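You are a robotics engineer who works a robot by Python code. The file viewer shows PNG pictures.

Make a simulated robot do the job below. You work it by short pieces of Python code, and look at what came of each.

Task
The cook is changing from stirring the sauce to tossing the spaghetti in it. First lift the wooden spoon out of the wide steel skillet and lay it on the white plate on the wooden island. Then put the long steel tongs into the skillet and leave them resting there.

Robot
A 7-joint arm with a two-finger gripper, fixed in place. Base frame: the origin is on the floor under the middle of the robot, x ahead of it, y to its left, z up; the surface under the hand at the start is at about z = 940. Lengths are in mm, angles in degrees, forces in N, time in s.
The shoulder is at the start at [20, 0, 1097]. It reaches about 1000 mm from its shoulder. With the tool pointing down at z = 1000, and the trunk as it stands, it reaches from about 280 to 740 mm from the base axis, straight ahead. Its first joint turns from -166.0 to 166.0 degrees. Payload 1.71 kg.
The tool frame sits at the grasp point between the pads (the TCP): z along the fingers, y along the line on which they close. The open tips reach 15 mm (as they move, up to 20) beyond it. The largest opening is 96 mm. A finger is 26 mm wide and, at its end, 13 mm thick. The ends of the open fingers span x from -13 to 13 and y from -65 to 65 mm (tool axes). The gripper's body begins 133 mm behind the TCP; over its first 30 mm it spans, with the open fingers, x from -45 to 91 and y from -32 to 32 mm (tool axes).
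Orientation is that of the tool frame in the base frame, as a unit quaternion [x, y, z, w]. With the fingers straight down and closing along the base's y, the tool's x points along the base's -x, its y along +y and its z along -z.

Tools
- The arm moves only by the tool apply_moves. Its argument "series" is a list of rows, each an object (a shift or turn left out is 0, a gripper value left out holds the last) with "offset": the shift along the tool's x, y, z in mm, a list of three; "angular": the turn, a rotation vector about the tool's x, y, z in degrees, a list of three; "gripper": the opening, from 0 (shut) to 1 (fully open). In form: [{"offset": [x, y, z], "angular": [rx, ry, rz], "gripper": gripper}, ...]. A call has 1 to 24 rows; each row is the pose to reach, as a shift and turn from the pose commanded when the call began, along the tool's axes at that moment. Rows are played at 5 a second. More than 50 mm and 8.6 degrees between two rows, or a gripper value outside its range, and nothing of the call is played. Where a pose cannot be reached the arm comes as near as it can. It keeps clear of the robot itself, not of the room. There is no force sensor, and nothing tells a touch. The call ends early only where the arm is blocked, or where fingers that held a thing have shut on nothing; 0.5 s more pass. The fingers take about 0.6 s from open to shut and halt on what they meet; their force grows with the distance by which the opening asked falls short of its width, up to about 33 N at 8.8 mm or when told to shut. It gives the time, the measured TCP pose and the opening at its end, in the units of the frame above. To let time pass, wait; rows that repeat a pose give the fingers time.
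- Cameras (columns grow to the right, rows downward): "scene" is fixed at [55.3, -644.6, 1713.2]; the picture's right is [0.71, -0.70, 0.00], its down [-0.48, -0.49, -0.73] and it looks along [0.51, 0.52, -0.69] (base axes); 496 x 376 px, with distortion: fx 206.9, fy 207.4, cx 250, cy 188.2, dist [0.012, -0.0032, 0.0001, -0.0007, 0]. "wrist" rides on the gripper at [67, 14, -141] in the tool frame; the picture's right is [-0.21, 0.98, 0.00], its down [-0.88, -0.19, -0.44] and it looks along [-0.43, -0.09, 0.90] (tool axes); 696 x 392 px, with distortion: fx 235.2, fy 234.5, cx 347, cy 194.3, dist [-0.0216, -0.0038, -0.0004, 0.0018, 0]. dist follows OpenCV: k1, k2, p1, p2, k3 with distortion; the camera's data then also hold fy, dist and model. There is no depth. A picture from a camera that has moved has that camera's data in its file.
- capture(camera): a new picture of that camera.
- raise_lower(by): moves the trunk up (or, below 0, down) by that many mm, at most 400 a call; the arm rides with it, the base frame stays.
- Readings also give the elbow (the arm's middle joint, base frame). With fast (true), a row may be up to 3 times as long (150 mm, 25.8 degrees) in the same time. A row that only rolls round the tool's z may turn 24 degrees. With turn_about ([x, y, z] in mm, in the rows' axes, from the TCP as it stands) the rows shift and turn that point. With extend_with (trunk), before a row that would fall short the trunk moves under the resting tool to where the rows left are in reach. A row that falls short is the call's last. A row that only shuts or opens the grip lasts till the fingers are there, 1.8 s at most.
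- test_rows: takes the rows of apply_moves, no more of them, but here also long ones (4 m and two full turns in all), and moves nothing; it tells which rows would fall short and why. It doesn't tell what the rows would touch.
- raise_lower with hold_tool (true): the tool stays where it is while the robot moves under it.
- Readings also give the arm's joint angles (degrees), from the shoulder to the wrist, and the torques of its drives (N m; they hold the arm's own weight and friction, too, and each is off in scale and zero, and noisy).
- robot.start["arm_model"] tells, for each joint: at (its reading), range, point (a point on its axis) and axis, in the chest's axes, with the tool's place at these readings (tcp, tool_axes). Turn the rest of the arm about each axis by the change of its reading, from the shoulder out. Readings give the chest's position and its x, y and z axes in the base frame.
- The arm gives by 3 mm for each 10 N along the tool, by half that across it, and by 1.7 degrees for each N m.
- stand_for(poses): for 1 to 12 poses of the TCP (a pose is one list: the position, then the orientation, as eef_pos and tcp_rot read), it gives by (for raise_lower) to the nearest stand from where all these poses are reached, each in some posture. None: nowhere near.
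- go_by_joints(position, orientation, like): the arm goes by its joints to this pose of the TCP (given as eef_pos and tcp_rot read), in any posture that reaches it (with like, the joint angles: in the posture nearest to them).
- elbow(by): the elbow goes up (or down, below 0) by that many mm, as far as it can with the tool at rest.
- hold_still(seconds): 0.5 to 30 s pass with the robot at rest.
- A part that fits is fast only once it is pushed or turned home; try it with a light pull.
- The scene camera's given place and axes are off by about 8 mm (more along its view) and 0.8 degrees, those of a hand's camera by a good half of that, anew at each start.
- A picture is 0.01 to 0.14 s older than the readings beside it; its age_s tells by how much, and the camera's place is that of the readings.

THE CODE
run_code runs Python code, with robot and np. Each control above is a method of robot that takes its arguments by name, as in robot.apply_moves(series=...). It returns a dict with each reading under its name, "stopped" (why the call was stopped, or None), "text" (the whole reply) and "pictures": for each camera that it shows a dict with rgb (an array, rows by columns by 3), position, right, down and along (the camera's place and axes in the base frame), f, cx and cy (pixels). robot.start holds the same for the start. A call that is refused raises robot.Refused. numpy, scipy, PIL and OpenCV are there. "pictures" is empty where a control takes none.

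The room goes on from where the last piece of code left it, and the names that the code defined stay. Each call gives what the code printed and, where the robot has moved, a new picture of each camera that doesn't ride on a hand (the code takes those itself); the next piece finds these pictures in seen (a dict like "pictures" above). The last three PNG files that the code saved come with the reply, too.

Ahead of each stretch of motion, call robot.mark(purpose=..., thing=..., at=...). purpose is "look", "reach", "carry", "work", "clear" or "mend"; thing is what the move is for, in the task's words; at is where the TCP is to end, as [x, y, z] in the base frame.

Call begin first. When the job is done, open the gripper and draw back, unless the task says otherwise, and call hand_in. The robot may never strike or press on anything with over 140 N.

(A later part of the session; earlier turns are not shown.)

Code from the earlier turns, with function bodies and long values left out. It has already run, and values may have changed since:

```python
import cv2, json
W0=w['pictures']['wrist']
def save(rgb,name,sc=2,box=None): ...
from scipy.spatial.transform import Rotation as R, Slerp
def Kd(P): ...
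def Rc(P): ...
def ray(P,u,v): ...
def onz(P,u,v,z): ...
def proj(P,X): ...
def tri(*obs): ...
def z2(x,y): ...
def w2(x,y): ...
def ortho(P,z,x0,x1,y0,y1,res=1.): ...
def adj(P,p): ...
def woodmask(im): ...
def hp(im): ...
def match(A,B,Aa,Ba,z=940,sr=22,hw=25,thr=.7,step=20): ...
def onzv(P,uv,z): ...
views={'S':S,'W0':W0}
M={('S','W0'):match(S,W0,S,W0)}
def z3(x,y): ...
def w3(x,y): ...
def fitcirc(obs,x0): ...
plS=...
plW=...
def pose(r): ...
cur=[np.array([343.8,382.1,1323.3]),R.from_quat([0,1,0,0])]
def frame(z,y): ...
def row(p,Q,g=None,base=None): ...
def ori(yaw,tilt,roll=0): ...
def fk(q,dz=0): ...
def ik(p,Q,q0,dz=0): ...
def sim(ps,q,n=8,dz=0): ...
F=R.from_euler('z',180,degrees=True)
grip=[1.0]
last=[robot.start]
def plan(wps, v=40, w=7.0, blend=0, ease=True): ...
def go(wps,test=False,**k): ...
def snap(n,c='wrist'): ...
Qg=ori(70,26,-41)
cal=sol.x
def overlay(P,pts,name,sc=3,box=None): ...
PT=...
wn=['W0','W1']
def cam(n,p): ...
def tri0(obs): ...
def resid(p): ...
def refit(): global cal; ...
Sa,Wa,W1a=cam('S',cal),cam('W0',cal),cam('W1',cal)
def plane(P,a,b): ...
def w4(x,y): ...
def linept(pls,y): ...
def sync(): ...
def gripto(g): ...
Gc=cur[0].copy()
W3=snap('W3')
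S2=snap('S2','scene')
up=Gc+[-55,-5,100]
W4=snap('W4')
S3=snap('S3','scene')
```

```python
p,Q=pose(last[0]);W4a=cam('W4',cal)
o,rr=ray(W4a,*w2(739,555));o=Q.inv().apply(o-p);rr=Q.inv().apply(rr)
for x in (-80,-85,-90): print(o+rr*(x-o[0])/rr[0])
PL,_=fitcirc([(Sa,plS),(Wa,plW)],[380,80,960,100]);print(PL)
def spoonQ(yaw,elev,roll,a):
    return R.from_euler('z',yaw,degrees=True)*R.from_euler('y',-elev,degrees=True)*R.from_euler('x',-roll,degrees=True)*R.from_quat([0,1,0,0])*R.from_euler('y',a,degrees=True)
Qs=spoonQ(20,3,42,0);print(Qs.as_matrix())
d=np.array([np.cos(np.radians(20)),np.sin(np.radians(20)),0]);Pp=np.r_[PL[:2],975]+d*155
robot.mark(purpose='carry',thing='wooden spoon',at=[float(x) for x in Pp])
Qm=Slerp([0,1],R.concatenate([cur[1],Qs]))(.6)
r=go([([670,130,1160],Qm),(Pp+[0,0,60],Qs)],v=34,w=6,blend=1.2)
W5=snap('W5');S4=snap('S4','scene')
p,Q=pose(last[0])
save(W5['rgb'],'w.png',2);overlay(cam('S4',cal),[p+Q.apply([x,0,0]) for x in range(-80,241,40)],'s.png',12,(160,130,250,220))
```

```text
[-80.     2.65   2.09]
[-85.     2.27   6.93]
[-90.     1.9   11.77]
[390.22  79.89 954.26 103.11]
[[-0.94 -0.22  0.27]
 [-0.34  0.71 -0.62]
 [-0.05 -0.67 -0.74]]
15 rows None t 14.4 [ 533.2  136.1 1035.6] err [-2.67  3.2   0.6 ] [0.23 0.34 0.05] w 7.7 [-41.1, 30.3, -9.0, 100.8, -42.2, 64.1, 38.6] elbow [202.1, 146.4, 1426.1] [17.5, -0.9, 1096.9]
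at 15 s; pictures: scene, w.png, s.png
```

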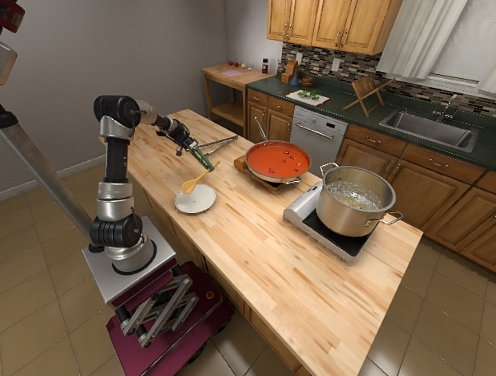

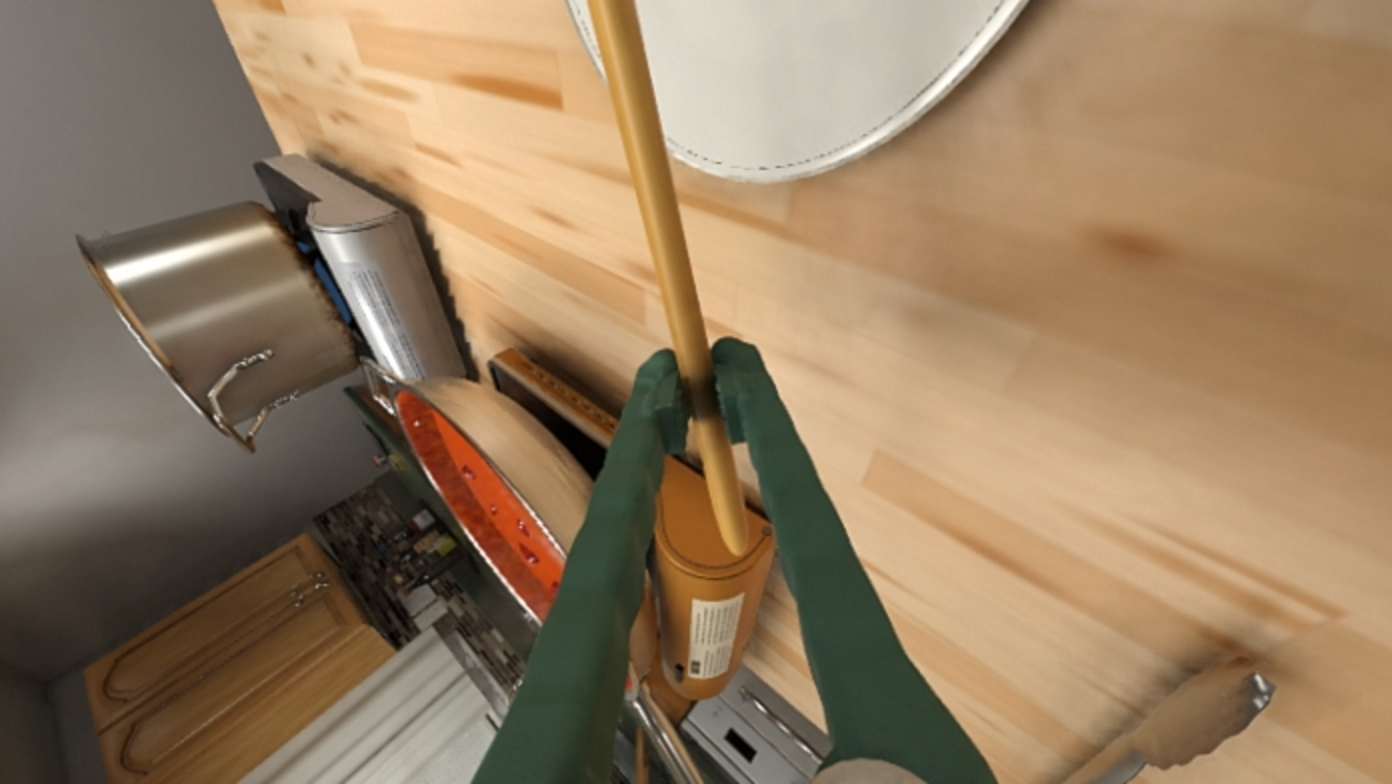

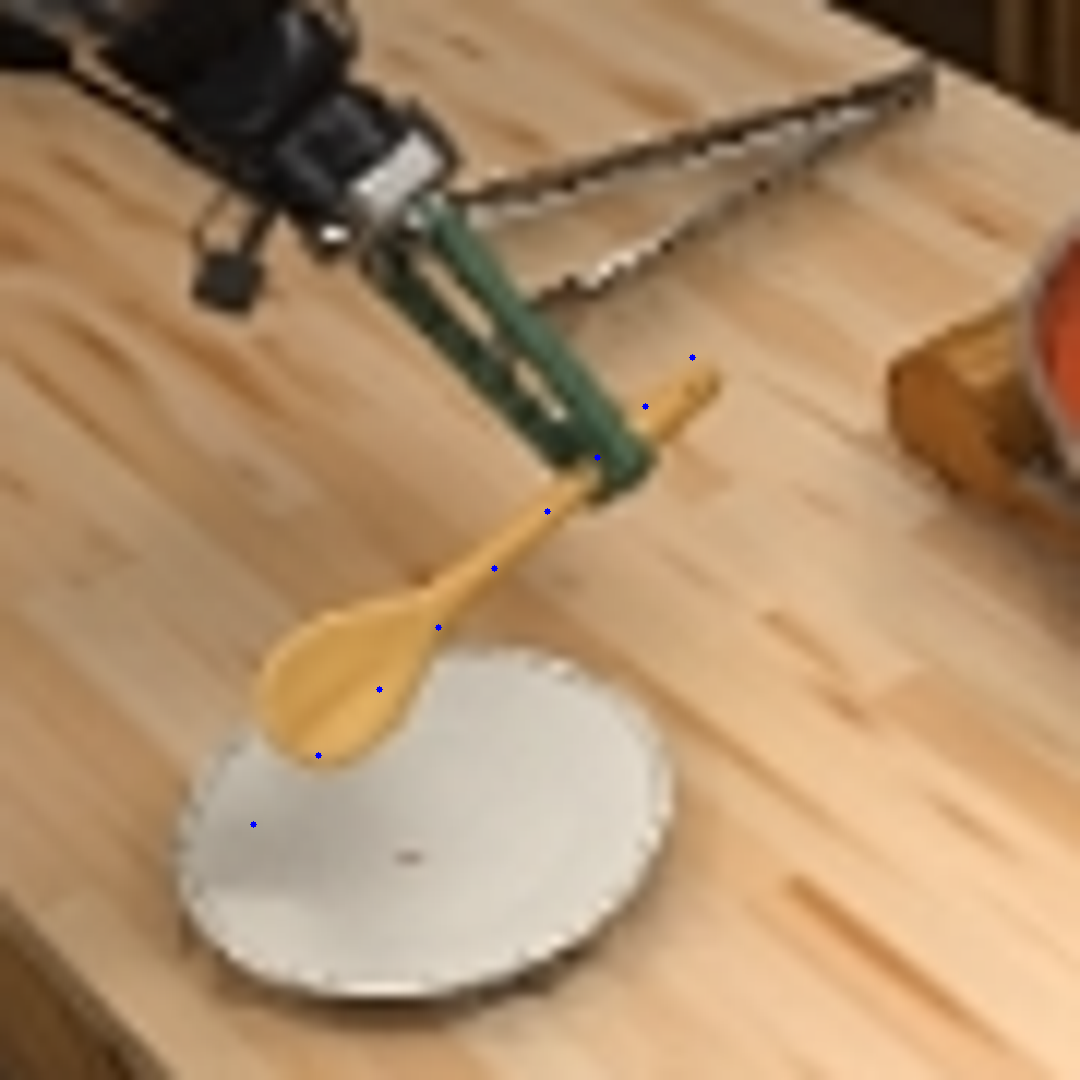

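```python
def z5(x,y): return 160+(x+.5)/12-.5,130+(y+.5)/12-.5
def z6(x,y): return 220+(x+.5)/12-.5,90+(y+.5)/12-.5
def intool(P,p,Q):
    T=dict(P);T['position']=Q.inv().apply(P['position']-p)
    for k in('right','down','along'):T[k]=Q.inv().apply(P[k])
    return T
St=intool(Sa,p,Q)
def ony(P,uv,y=0):
    o,r=ray(P,*uv);return o+r*(y-o[1])/r[1]
names={'end':(718,372),'h1':(660,425),'h2':(570,492),'neck':(435,605),'tip':(280,748),'edgeL':(290,635),'edgeR':(392,735),'edgeR2':(350,765)}
sp={k:ony(St,z5(*v)) for k,v in names.items()}
for k,v in sp.items():print(k,v)
S3t=intool(Sa,np.array([862.2,127.1,1183.]),Qg)
print(tri((St,*z5(280,748)),(S3t,*z6(712,682))))
plW5=[w2(*p) for p in [(568,5),(580,40),(600,75),(680,162),(720,178),(770,183),(830,171),(900,134),(960,83),(1025,5)]]
print(fitcirc([(Sa,plS),(Wa,plW),(cam('W5',cal),plW5)],[380,80,960,100]))
print(onz(Sa,*z5(408,857),945))
save(W0['rgb'],'a.png',8,(170,110,280,215))
```

```text
end [-86.15   0.    13.92]
h1 [-39.01   0.    10.81]
h2 [23.83  0.    1.8 ]
neck [113.78   0.    -6.95]
tip [209.49   0.   -12.33]
edgeL [171.81   0.   -39.94]
edgeR [170.47   0.    16.26]
edgeR2 [193.22   0.    12.04]
(array([209.5,  -2.2, -12.9]), [1.1, 1.1])
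(array([390.23,  80.06, 954.03, 103.08]), np.float64(0.5586024999034966))
[372.98  71.33 945.  ]
at 15 s; pictures: a.png
```

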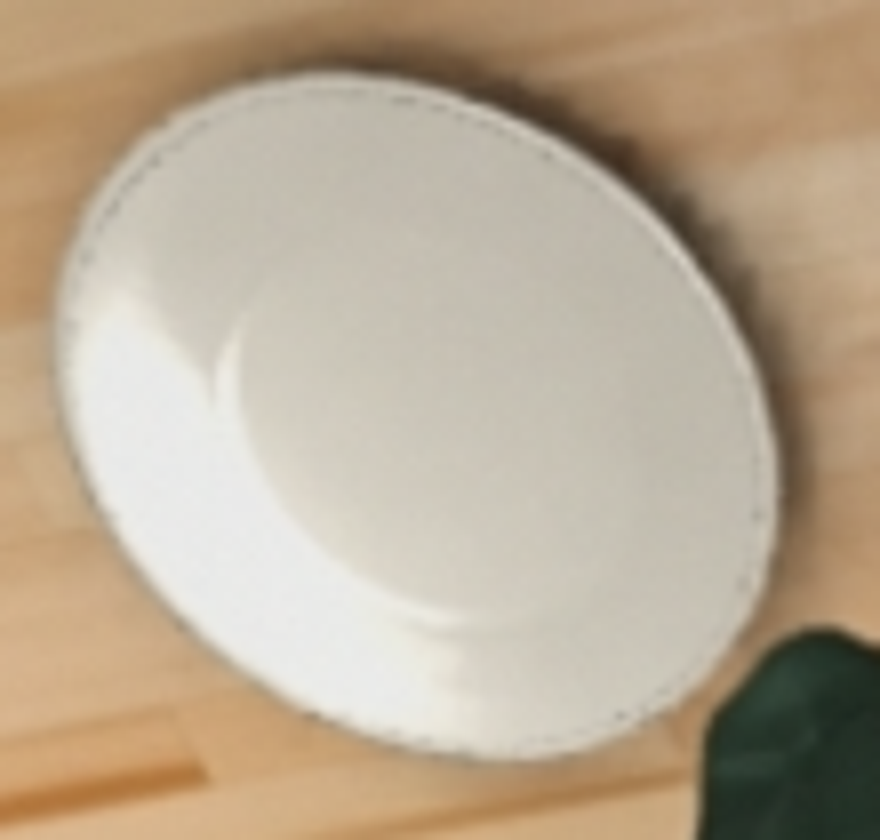

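```python
Qs=spoonQ(20,1.3,45,-5.1)
ax=Qs.apply(sp['end']-sp['tip']);print(ax/np.linalg.norm(ax))
Pp=np.r_[PL[:2],975.]+d*135+np.array([-d[1],d[0],0])*4
for k,v in sp.items():print(k,Pp+Qs.apply(v))
print('finger corner',Pp+Qs.apply([0,25,19]))
robot.mark(purpose='carry',thing='wooden spoon',at=[float(x) for x in Pp])
r=go([(Pp+[0,0,18],Qs),(Pp,Qs)],v=16,blend=.5)
if r:
    W6=snap('W6');S5=snap('S5','scene');save(W6['rgb'],'w.png',2);save(S5['rgb'],'s.png',12,(160,130,250,220))
```

```text
[0.94 0.34 0.02]
end [599.08 155.49 972.59]
h1 [554.99 138.62 970.74]
h2 [494.57 119.18 971.7 ]
neck [409.48  88.75 970.16]
tip [320.28  53.91 965.76]
edgeL [345.31  86.24 988.36]
edgeR [365.6   51.6  949.02]
edgeR2 [343.41  45.15 950.04]
finger corner [516.49 134.67 943.99]
6 rows None t 16.3 [515.1 130.3 976.9] err [-0.61  0.48  1.9 ] [ 0.08  0.16 -0.02] w 7.7 [-45.4, 33.8, -11.4, 110.1, -50.0, 55.1, 50.7] elbow [203.2, 175.4, 1410.1] [17.5, -0.9, 1096.9]
at 16 s; pictures: scene, w.png, s.png
```

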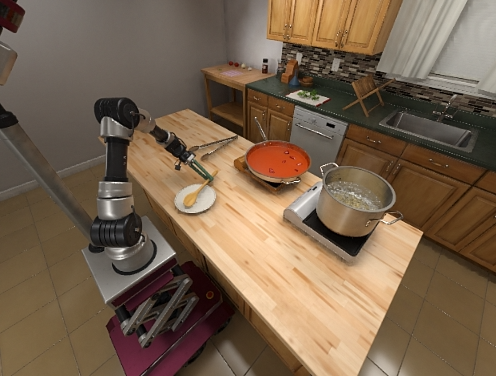

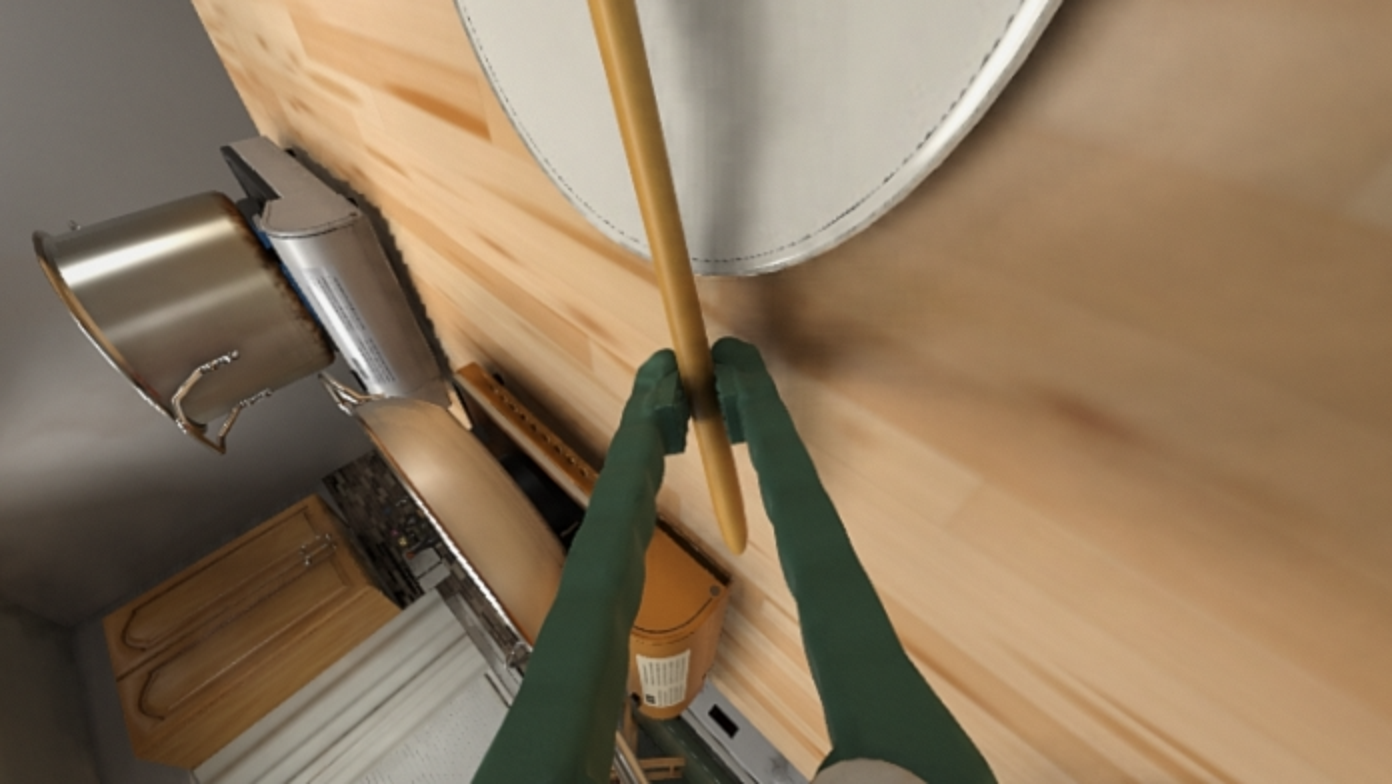

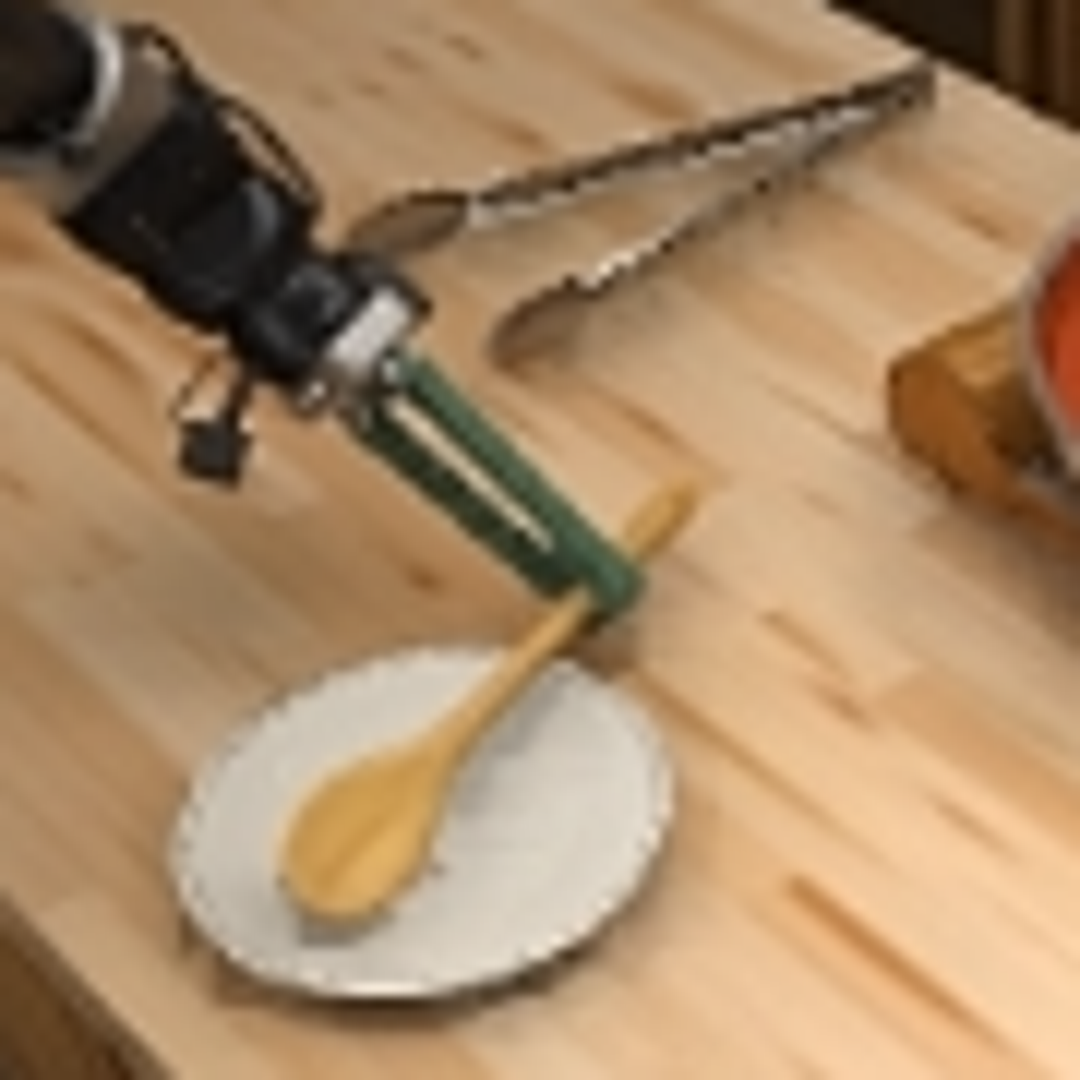

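```python
P2=Pp+[0,0,-4]
robot.mark(purpose='clear',thing='wooden spoon',at=[float(x) for x in P2])
r=robot.apply_moves(series=[row(P2,Qs,0),row(P2,Qs,.14),row(P2,Qs,.24)]);cur[0]=P2;grip[0]=.24;last[0]=r;print(r['text'])
W7=snap('W7');S6=snap('S6','scene');save(W7['rgb'],'w.png',2);save(S6['rgb'],'s.png',12,(160,130,250,220))
```

```text
t: 17.3
eef_pos: [514.8, 130.1, 972.9]
tcp_rot: [-0.173, 0.906, -0.369, 0.117]
grip_width: 23.8
joint angles: [-45.7, 34.4, -11.6, 110.2, -50.3, 55.0, 51.5]
joint torques: [-1.06, -19.69, -3.3, -4.39, -0.53, 0.53, 0.05]
elbow: [204.5, 176.9, 1407.9]
joints allow a turn about the tool's z of: [220.0, -230.0]
trunk travel left (down, up): [-175.0, 210.0]
chest position: [17.5, -1.0, 1096.9]
chest axes: [[0.9999, 0.0, -0.0166], [0.0, 1.0, 0.0], [0.0166, 0.0, 0.9999]]
at 17 s; pictures: scene, w.png, s.png
```

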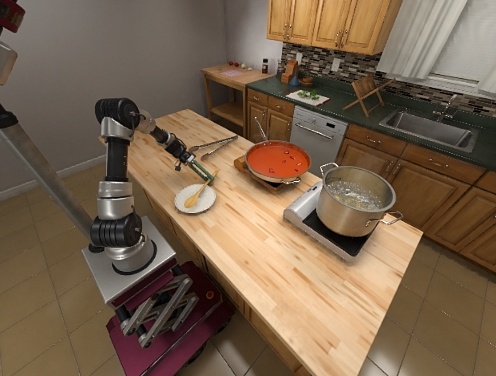

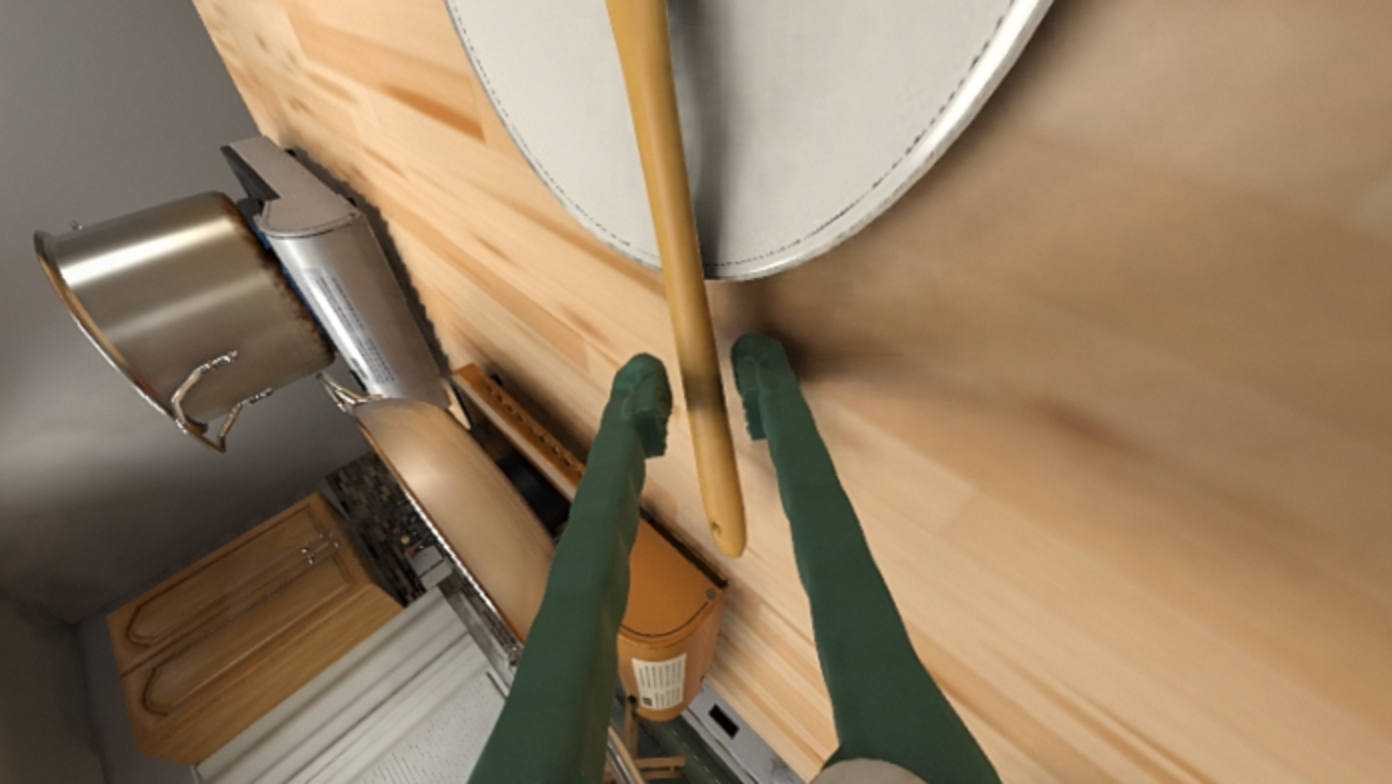

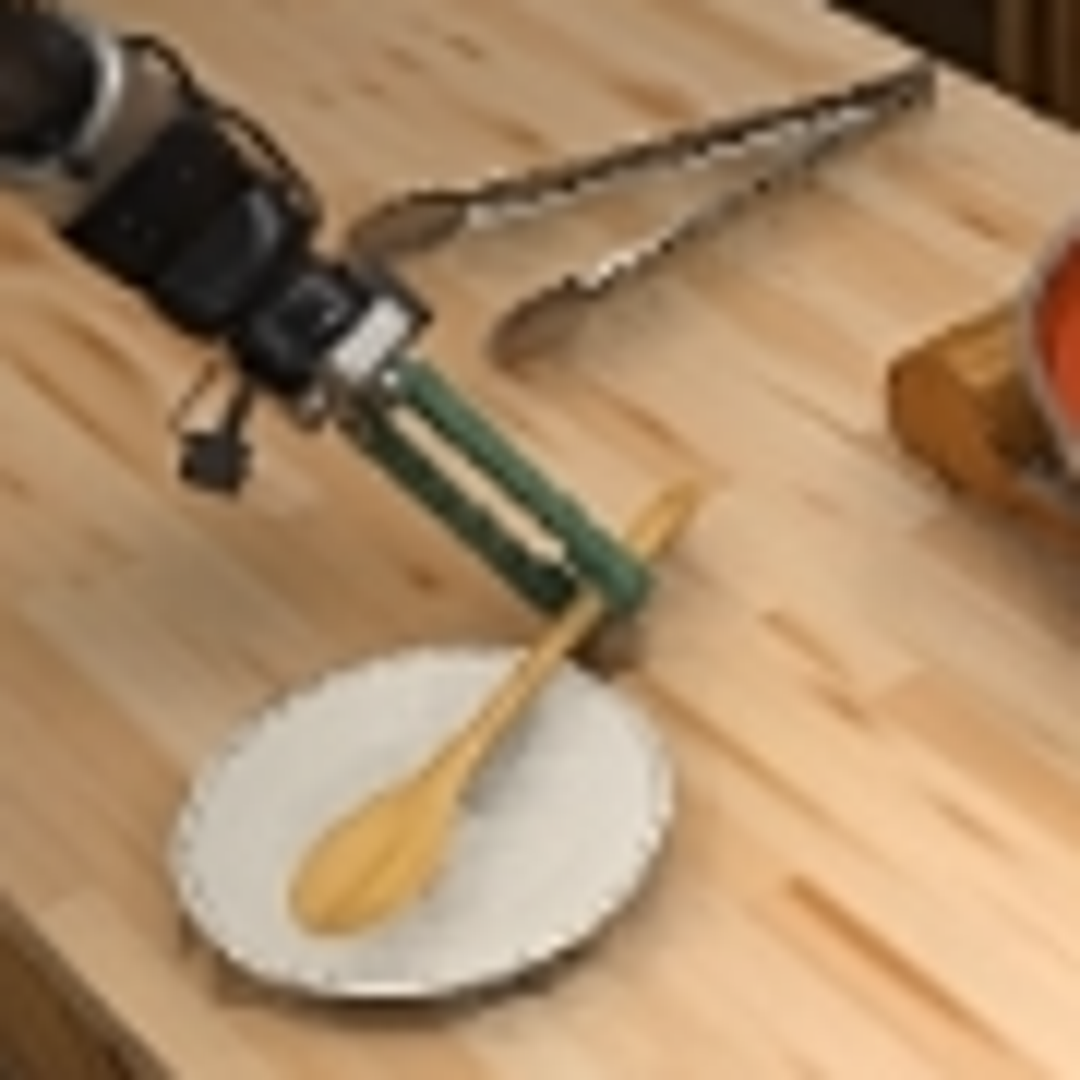

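```python
for n in ('W2','W4','W5'):
    M[('W0',n)]=match(W0,views[n],cam('W0',cal),cam(n,cal),z=cal[12],sr=8,hw=18,step=12);print(n,len(M[('W0',n)]));wn.append(n)
PT.append([('W1',w2(648,168)),('W2',w2(615,158)),('W4',w2(685,95))])
PT[0].append(('W2',w2(702,532)))
refit()
Sa,Wa=cam('S',cal),cam('W0',cal)
ims=[ortho(cam(n,cal),968,570,1010,300,500,.4) for n in ('W0','W1','W2','W4')]
im=np.concatenate(ims,1).copy()
for x in range(600,1001,50): cv2.line(im,(0,int((1010-x)/.4)),(im.shape[1],int((1010-x)/.4)),(0,0,255),1);cv2.putText(im,str(x),(2,int((1010-x)/.4)-3),0,.6,(0,0,255),1)
for k in range(4):
    for y in (350,400,450): cv2.line(im,(k*500+int((500-y)/.4),0),(k*500+int((500-y)/.4),1100),(0,0,255),1)
save(im,'a.png',.9)
save(W4['rgb'],'b.png',6,(420,175,696,310));save(W0['rgb'],'c.png',9,(335,205,420,325))
```

```text
W2 110
W4 148
W5 132
[-2.27  1.11  6.76  0.48  0.66 -0.26] [-1.33 -1.15 -2.07  0.18  0.19 -0.23] 939.7013683509606
[[ 0.59 -0.61  0.9   0.11  0.01 -0.21]
 [ 0.17 -0.34 -1.35 -0.06  0.02 -0.03]
 [-0.51 -0.11  0.03 -0.06  0.11  0.05]
 [-0.14 -0.6   0.6   0.08  0.05  0.09]
 [-0.7   1.15 -1.09  0.02 -0.1  -0.02]] 80.18381743098372
at 17 s; pictures: a.png, b.png, c.png
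```

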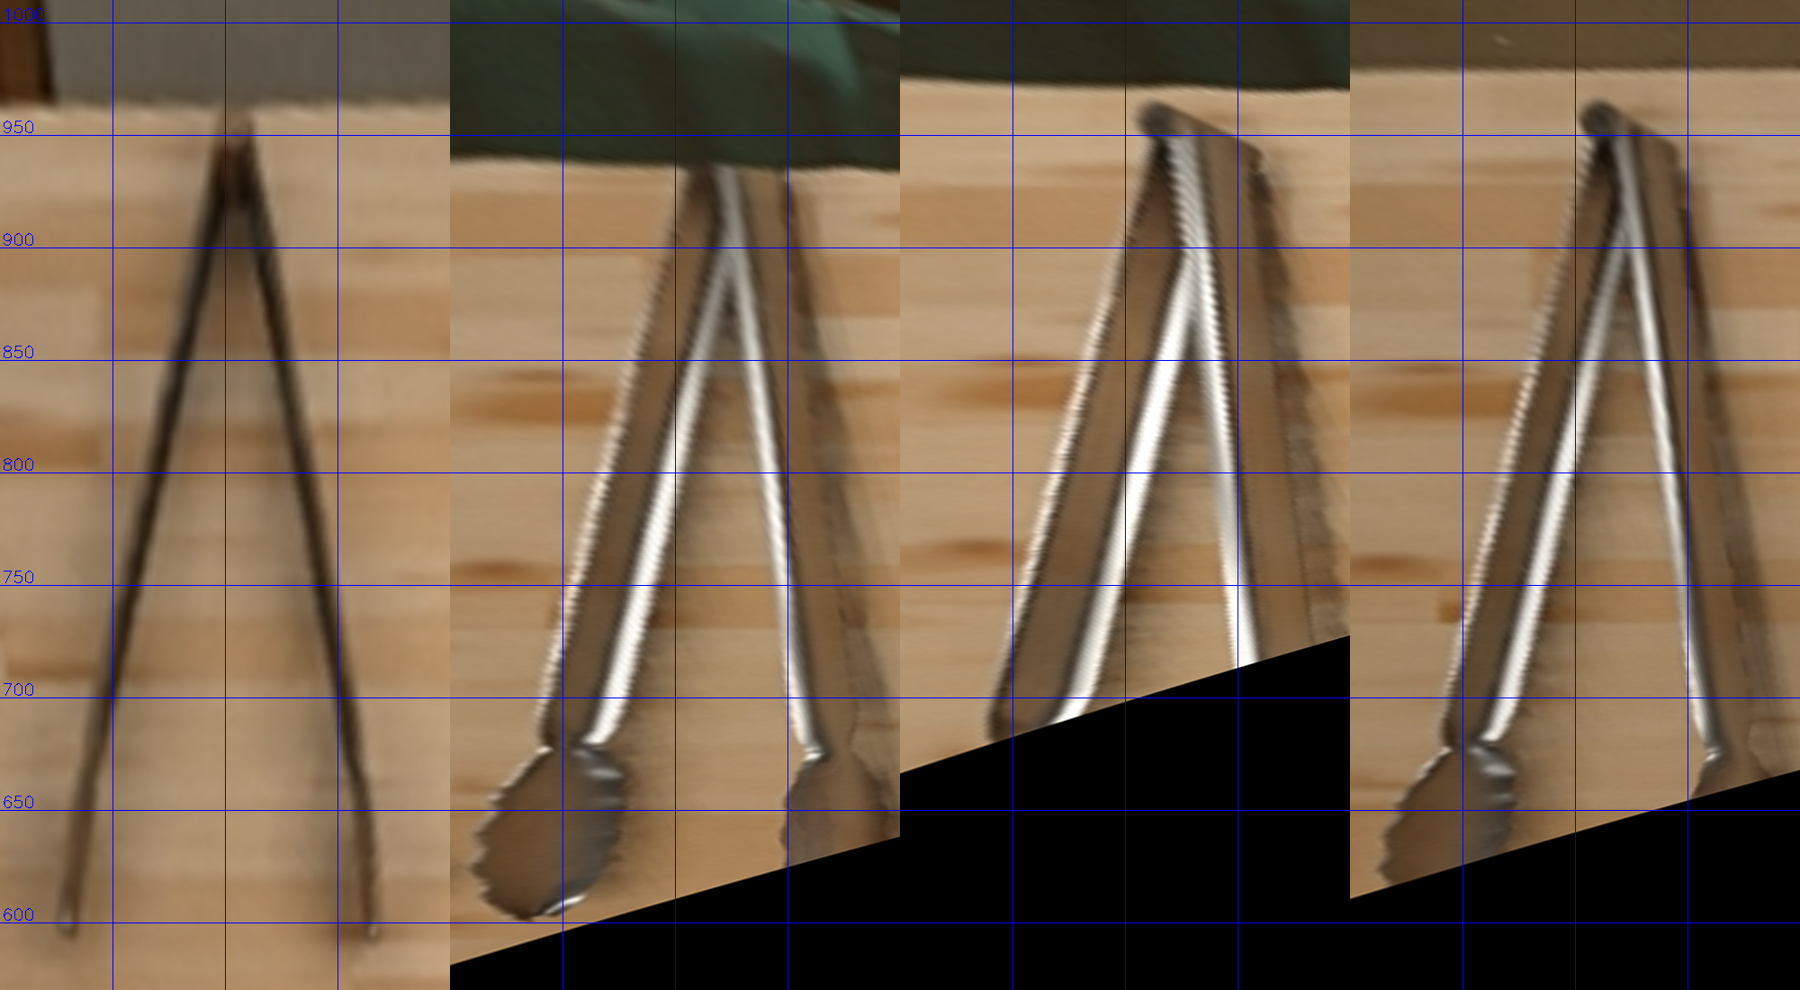

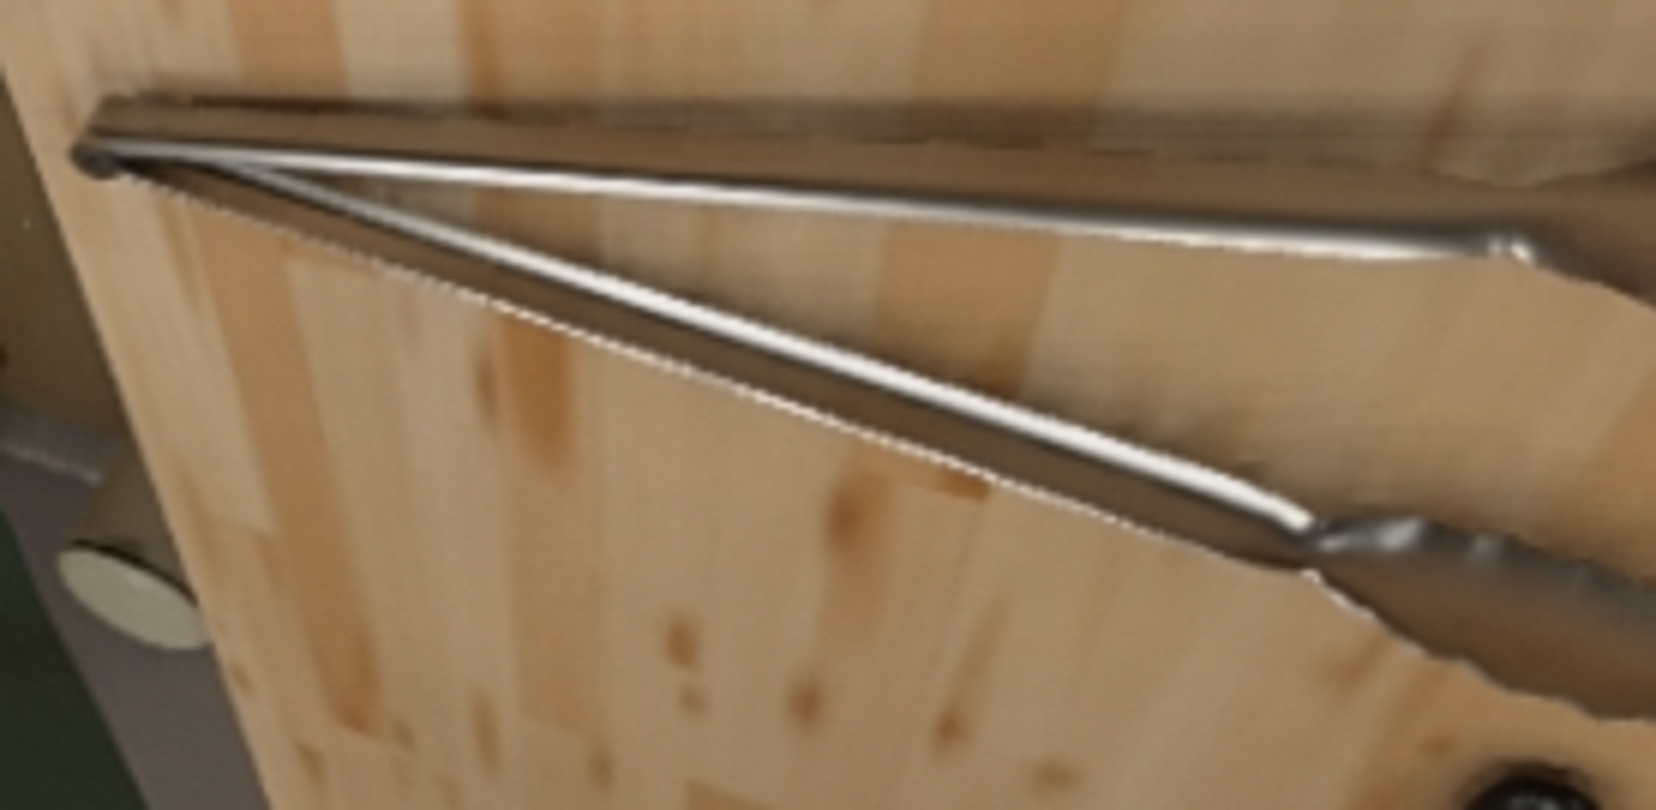

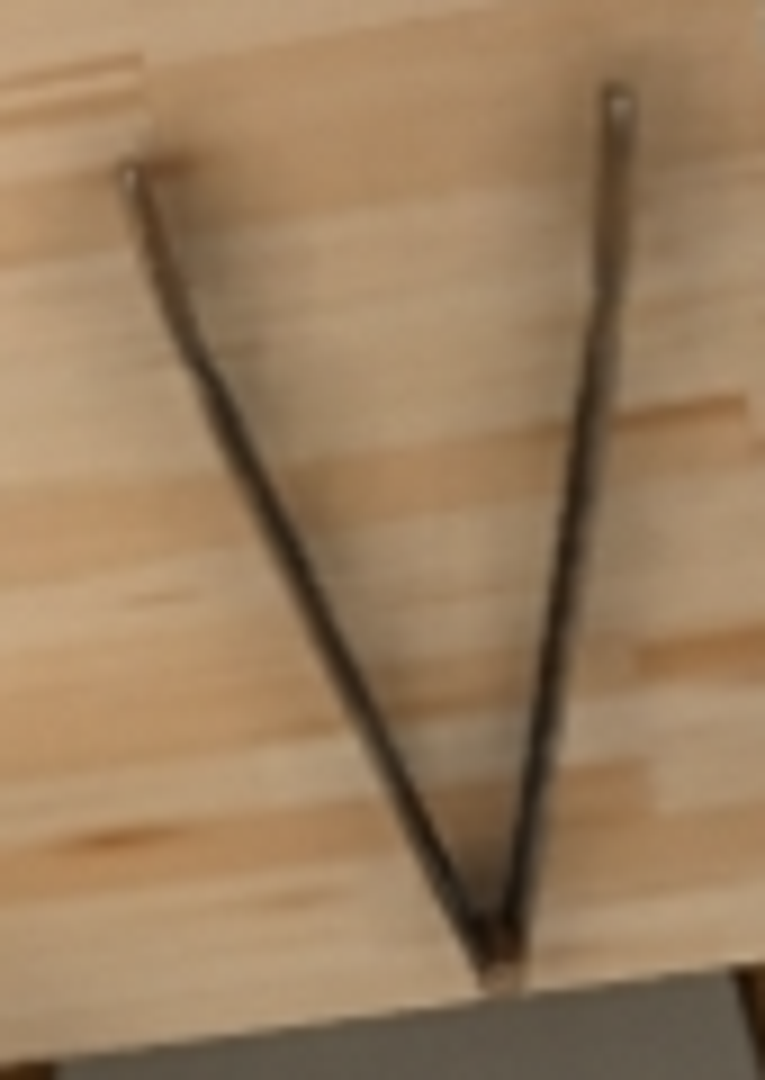

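```python
Qt=ori(-1.1,45)*F; zt=Qt.apply([0,0,1]); GT=np.array([803,397.5,964.])
print(np.degrees((Qs.inv()*Qt).as_rotvec()))
back=cur[0]-55*Qs.apply([0,0,1])
preT=GT-50*zt+[0,0,35]
q=sim([tuple(cur),(back,Qs),(np.array([630,280,1100.]),Slerp([0,1],R.concatenate([Qs,Qt]))(.5)),(preT,Qt),(GT,Qt)],np.array(last[0]['joint angles']))
sv=list(cur);cur[0]=back
wp=[([630,280,1100.],Slerp([0,1],R.concatenate([Qs,Qt]))(.5),.8),(preT,Qt,1)]
pl=plan(wp,w=8,blend=2.5);print(len(pl))
body=np.array([[x,y,-133] for x in(-45,91) for y in(-45,45)]+[[x,y,20] for x in(-13,13) for y in(-65,65)])
print([round((p+Q.apply(body))[:,2].min()) for p,Q,g in pl]);cur[:]=sv
print(robot.test_rows(series=[row(back,Qs),row(*wp[0]),row(*wp[1]),row(GT,Qt)])['text'])
```

```text
[  35.54  -40.79 -133.6 ]
[ 497.  164. 1010.] [-47.  33.  -9. 104. -46.  62.  47.] 0.0 0.0 elbow [ 198.  179. 1412.]
[ 630.  280. 1100.] [-43.  37.  -2.  85. -66.  60. -21.] 0.0 0.0 elbow [ 220.  187. 1393.]
[ 768.  398. 1034.] [ -27.   59.   21.   49.  -61.   48. -113.] 0.0 0.0 elbow [ 336.  179. 1273.]
[803. 398. 964.] [ -28.   70.   21.   38.  -62.   46. -116.] 0.0 0.0 elbow [ 359.  192. 1201.]
20
[952, 960, 968, 977, 986, 995, 1005, 1013, 1020, 1024, 1027, 1028, 1027, 1025, 1022, 1020, 1017, 1014, 1012, 1011]
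every row is in reach
at 18 s; pictures: scene
```

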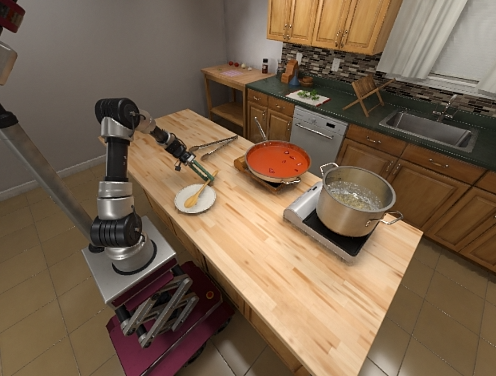

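```python
robot.mark(purpose='clear',thing='wooden spoon',at=[float(x) for x in back])
r=go([(cur[0]-18*Qs.apply([0,0,1]),Qs,.24),(back,Qs,.35)],v=32)
if r:
    robot.mark(purpose='reach',thing='long steel tongs',at=[float(x) for x in GT])
    r=go(wp,w=8,blend=2.5)
W8=snap('W8');S7=snap('S7','scene');save(W8['rgb'],'w.png',2);save(S7['rgb'],'s.png',8,(140,100,270,220))
a=ortho(cam('W8',cal),966,700,1010,300,500,.4).copy()
for x in range(750,1001,50): cv2.line(a,(0,int((1010-x)/.4)),(500,int((1010-x)/.4)),(0,0,255),1);cv2.putText(a,str(x),(2,int((1010-x)/.4)-3),0,.6,(0,0,255),1)
for y in (350,400,450): cv2.line(a,(int((500-y)/.4),0),(int((500-y)/.4),1100),(0,0,255),1)
save(a,'a.png',1)
```

```text
4 rows None t 19.3 [ 497.2  163.  1011.9] err [ 0.16 -1.25  2.28] [-0.08  0.17  0.09] w 34.4 [-48.4, 30.7, -9.5, 107.6, -46.6, 62.1, 48.7] elbow [183.3, 173.4, 1424.6] [17.6, -0.9, 1096.9]
20 rows None t 23.8 [ 764.7  397.7 1036.9] err [-2.95 -0.48  2.54] [ 0.02  0.08 -0.13] w 93.4 [-28.2, 54.4, 19.0, 56.5, -62.3, 46.1, -108.3] elbow [321.6, 177.7, 1302.8] [17.4, -0.9, 1096.9]
at 24 s; pictures: scene, w.png, s.png, a.png
```

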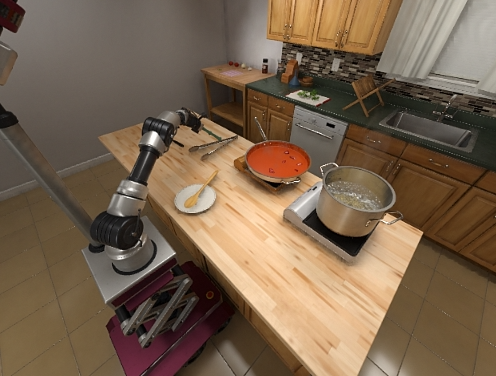

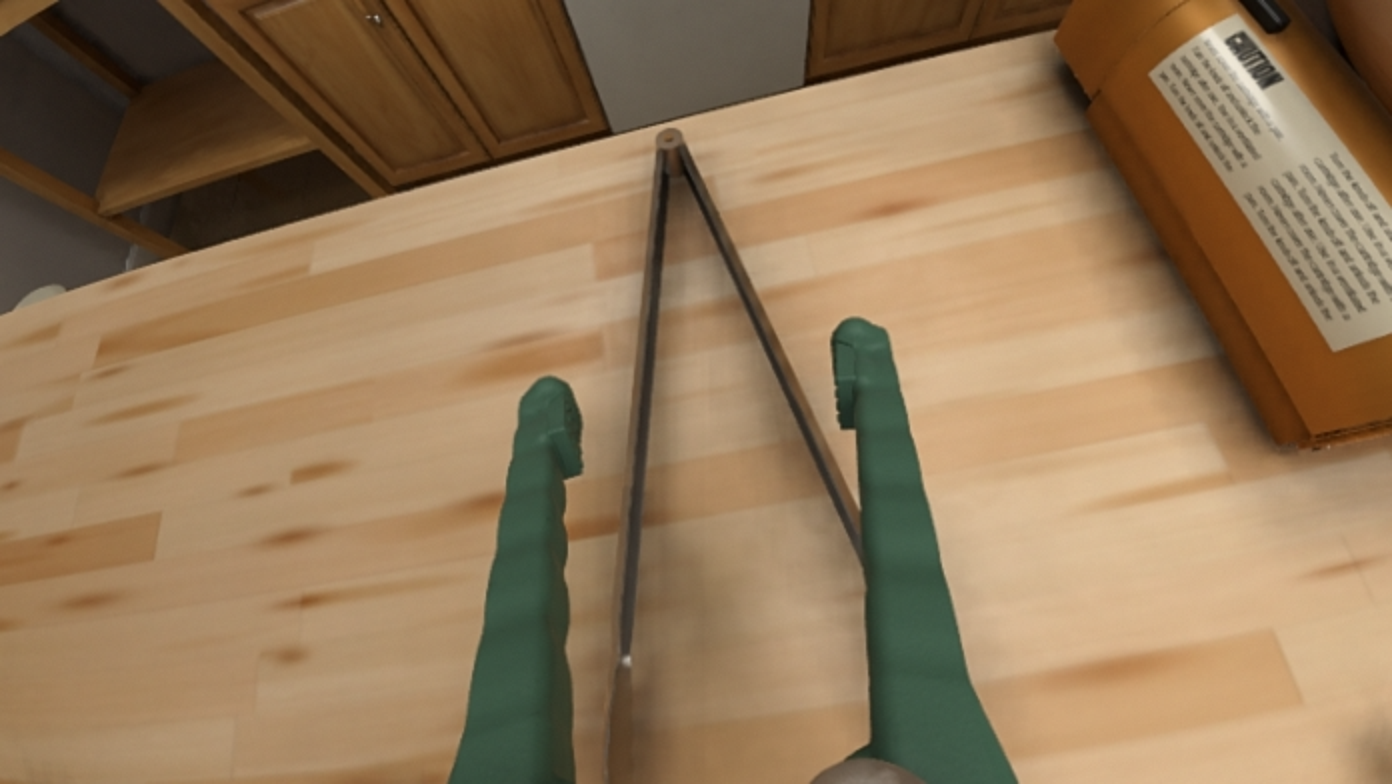

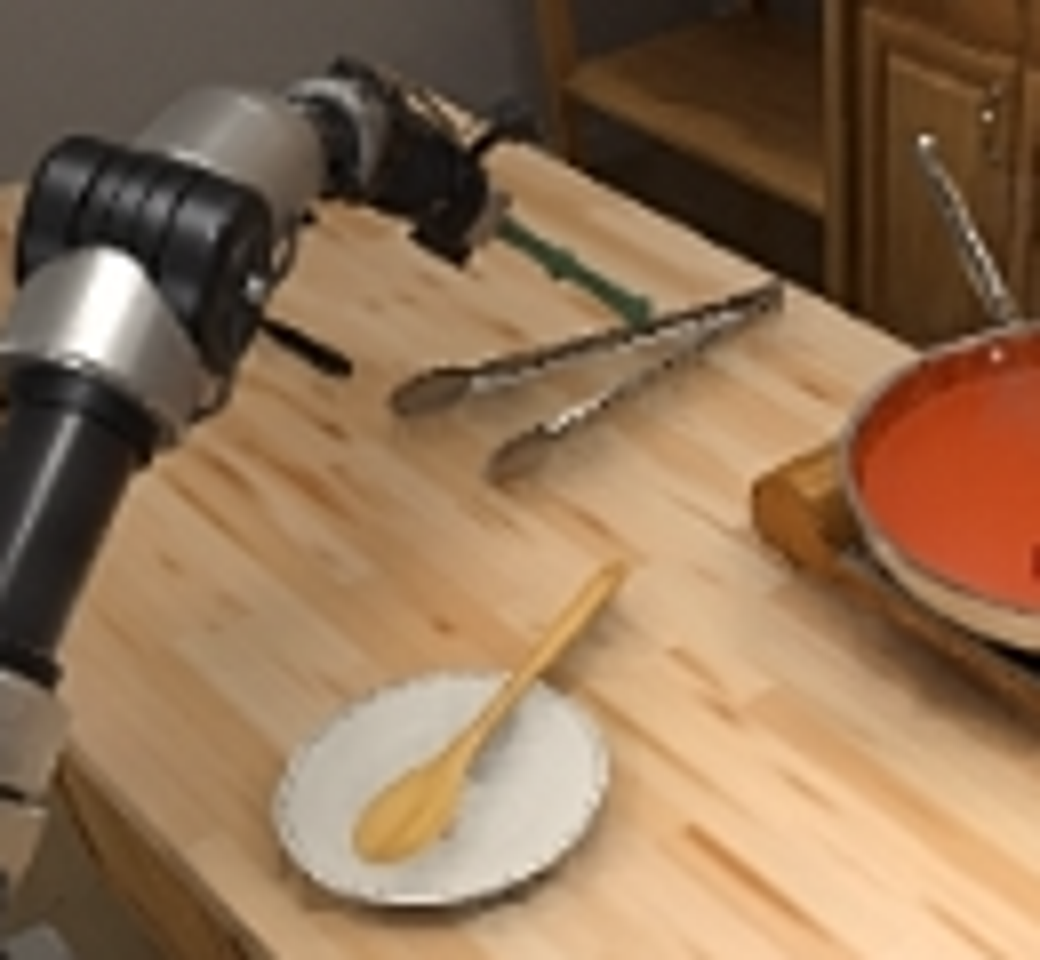

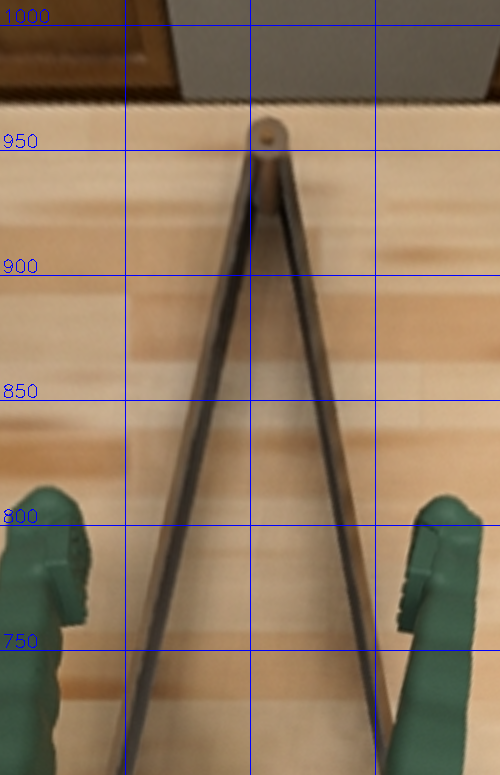

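```python
GT=np.array([806,398.3,962.5])
robot.mark(purpose='reach',thing='long steel tongs',at=[float(x) for x in GT])
r=go([(GT+[-2,0,30],Qt,1),(GT,Qt,1)],v=22,blend=.4)
W9=snap('W9');save(W9['rgb'],'a.png',2)
if r:
    r=robot.apply_moves(series=[{'gripper':.88},{'gripper':.78},{'gripper':.7}]);grip[0]=.7;last[0]=r;print(r['text'])
    W10=snap('W10');S8=snap('S8','scene');save(W10['rgb'],'w.png',2);save(S8['rgb'],'s.png',12,(165,105,255,175))
```

```text
6 rows None t 25.4 [804.  397.8 966.2] err [-2.  -0.5  3.7] [-0.07  0.18  0.08] w 94.8 [-28.1, 64.9, 18.0, 46.3, -62.4, 43.6, -111.1] elbow [349.9, 190.5, 1233.5] [17.0, -1.3, 1097.0]
t: 26.8
eef_pos: [803.4, 396.6, 964.4]
tcp_rot: [0.925, -0.01, 0.38, 0.007]
grip_width: 67.3
joint angles: [-28.3, 65.2, 17.9, 45.9, -62.3, 44.0, -111.0]
joint torques: [-1.33, -25.79, 0.58, -5.93, -0.07, -0.05, 0.01]
elbow: [350.5, 190.5, 1232.0]
joints allow a turn about the tool's z of: [310.0, -60.0]
trunk travel left (down, up): [-175.0, 210.0]
chest position: [17.4, -1.2, 1096.9]
chest axes: [[0.9999, 0.0, -0.0164], [0.0, 1.0, 0.0002], [0.0164, -0.0002, 0.9999]]
at 27 s; pictures: scene, a.png, w.png, s.png
```

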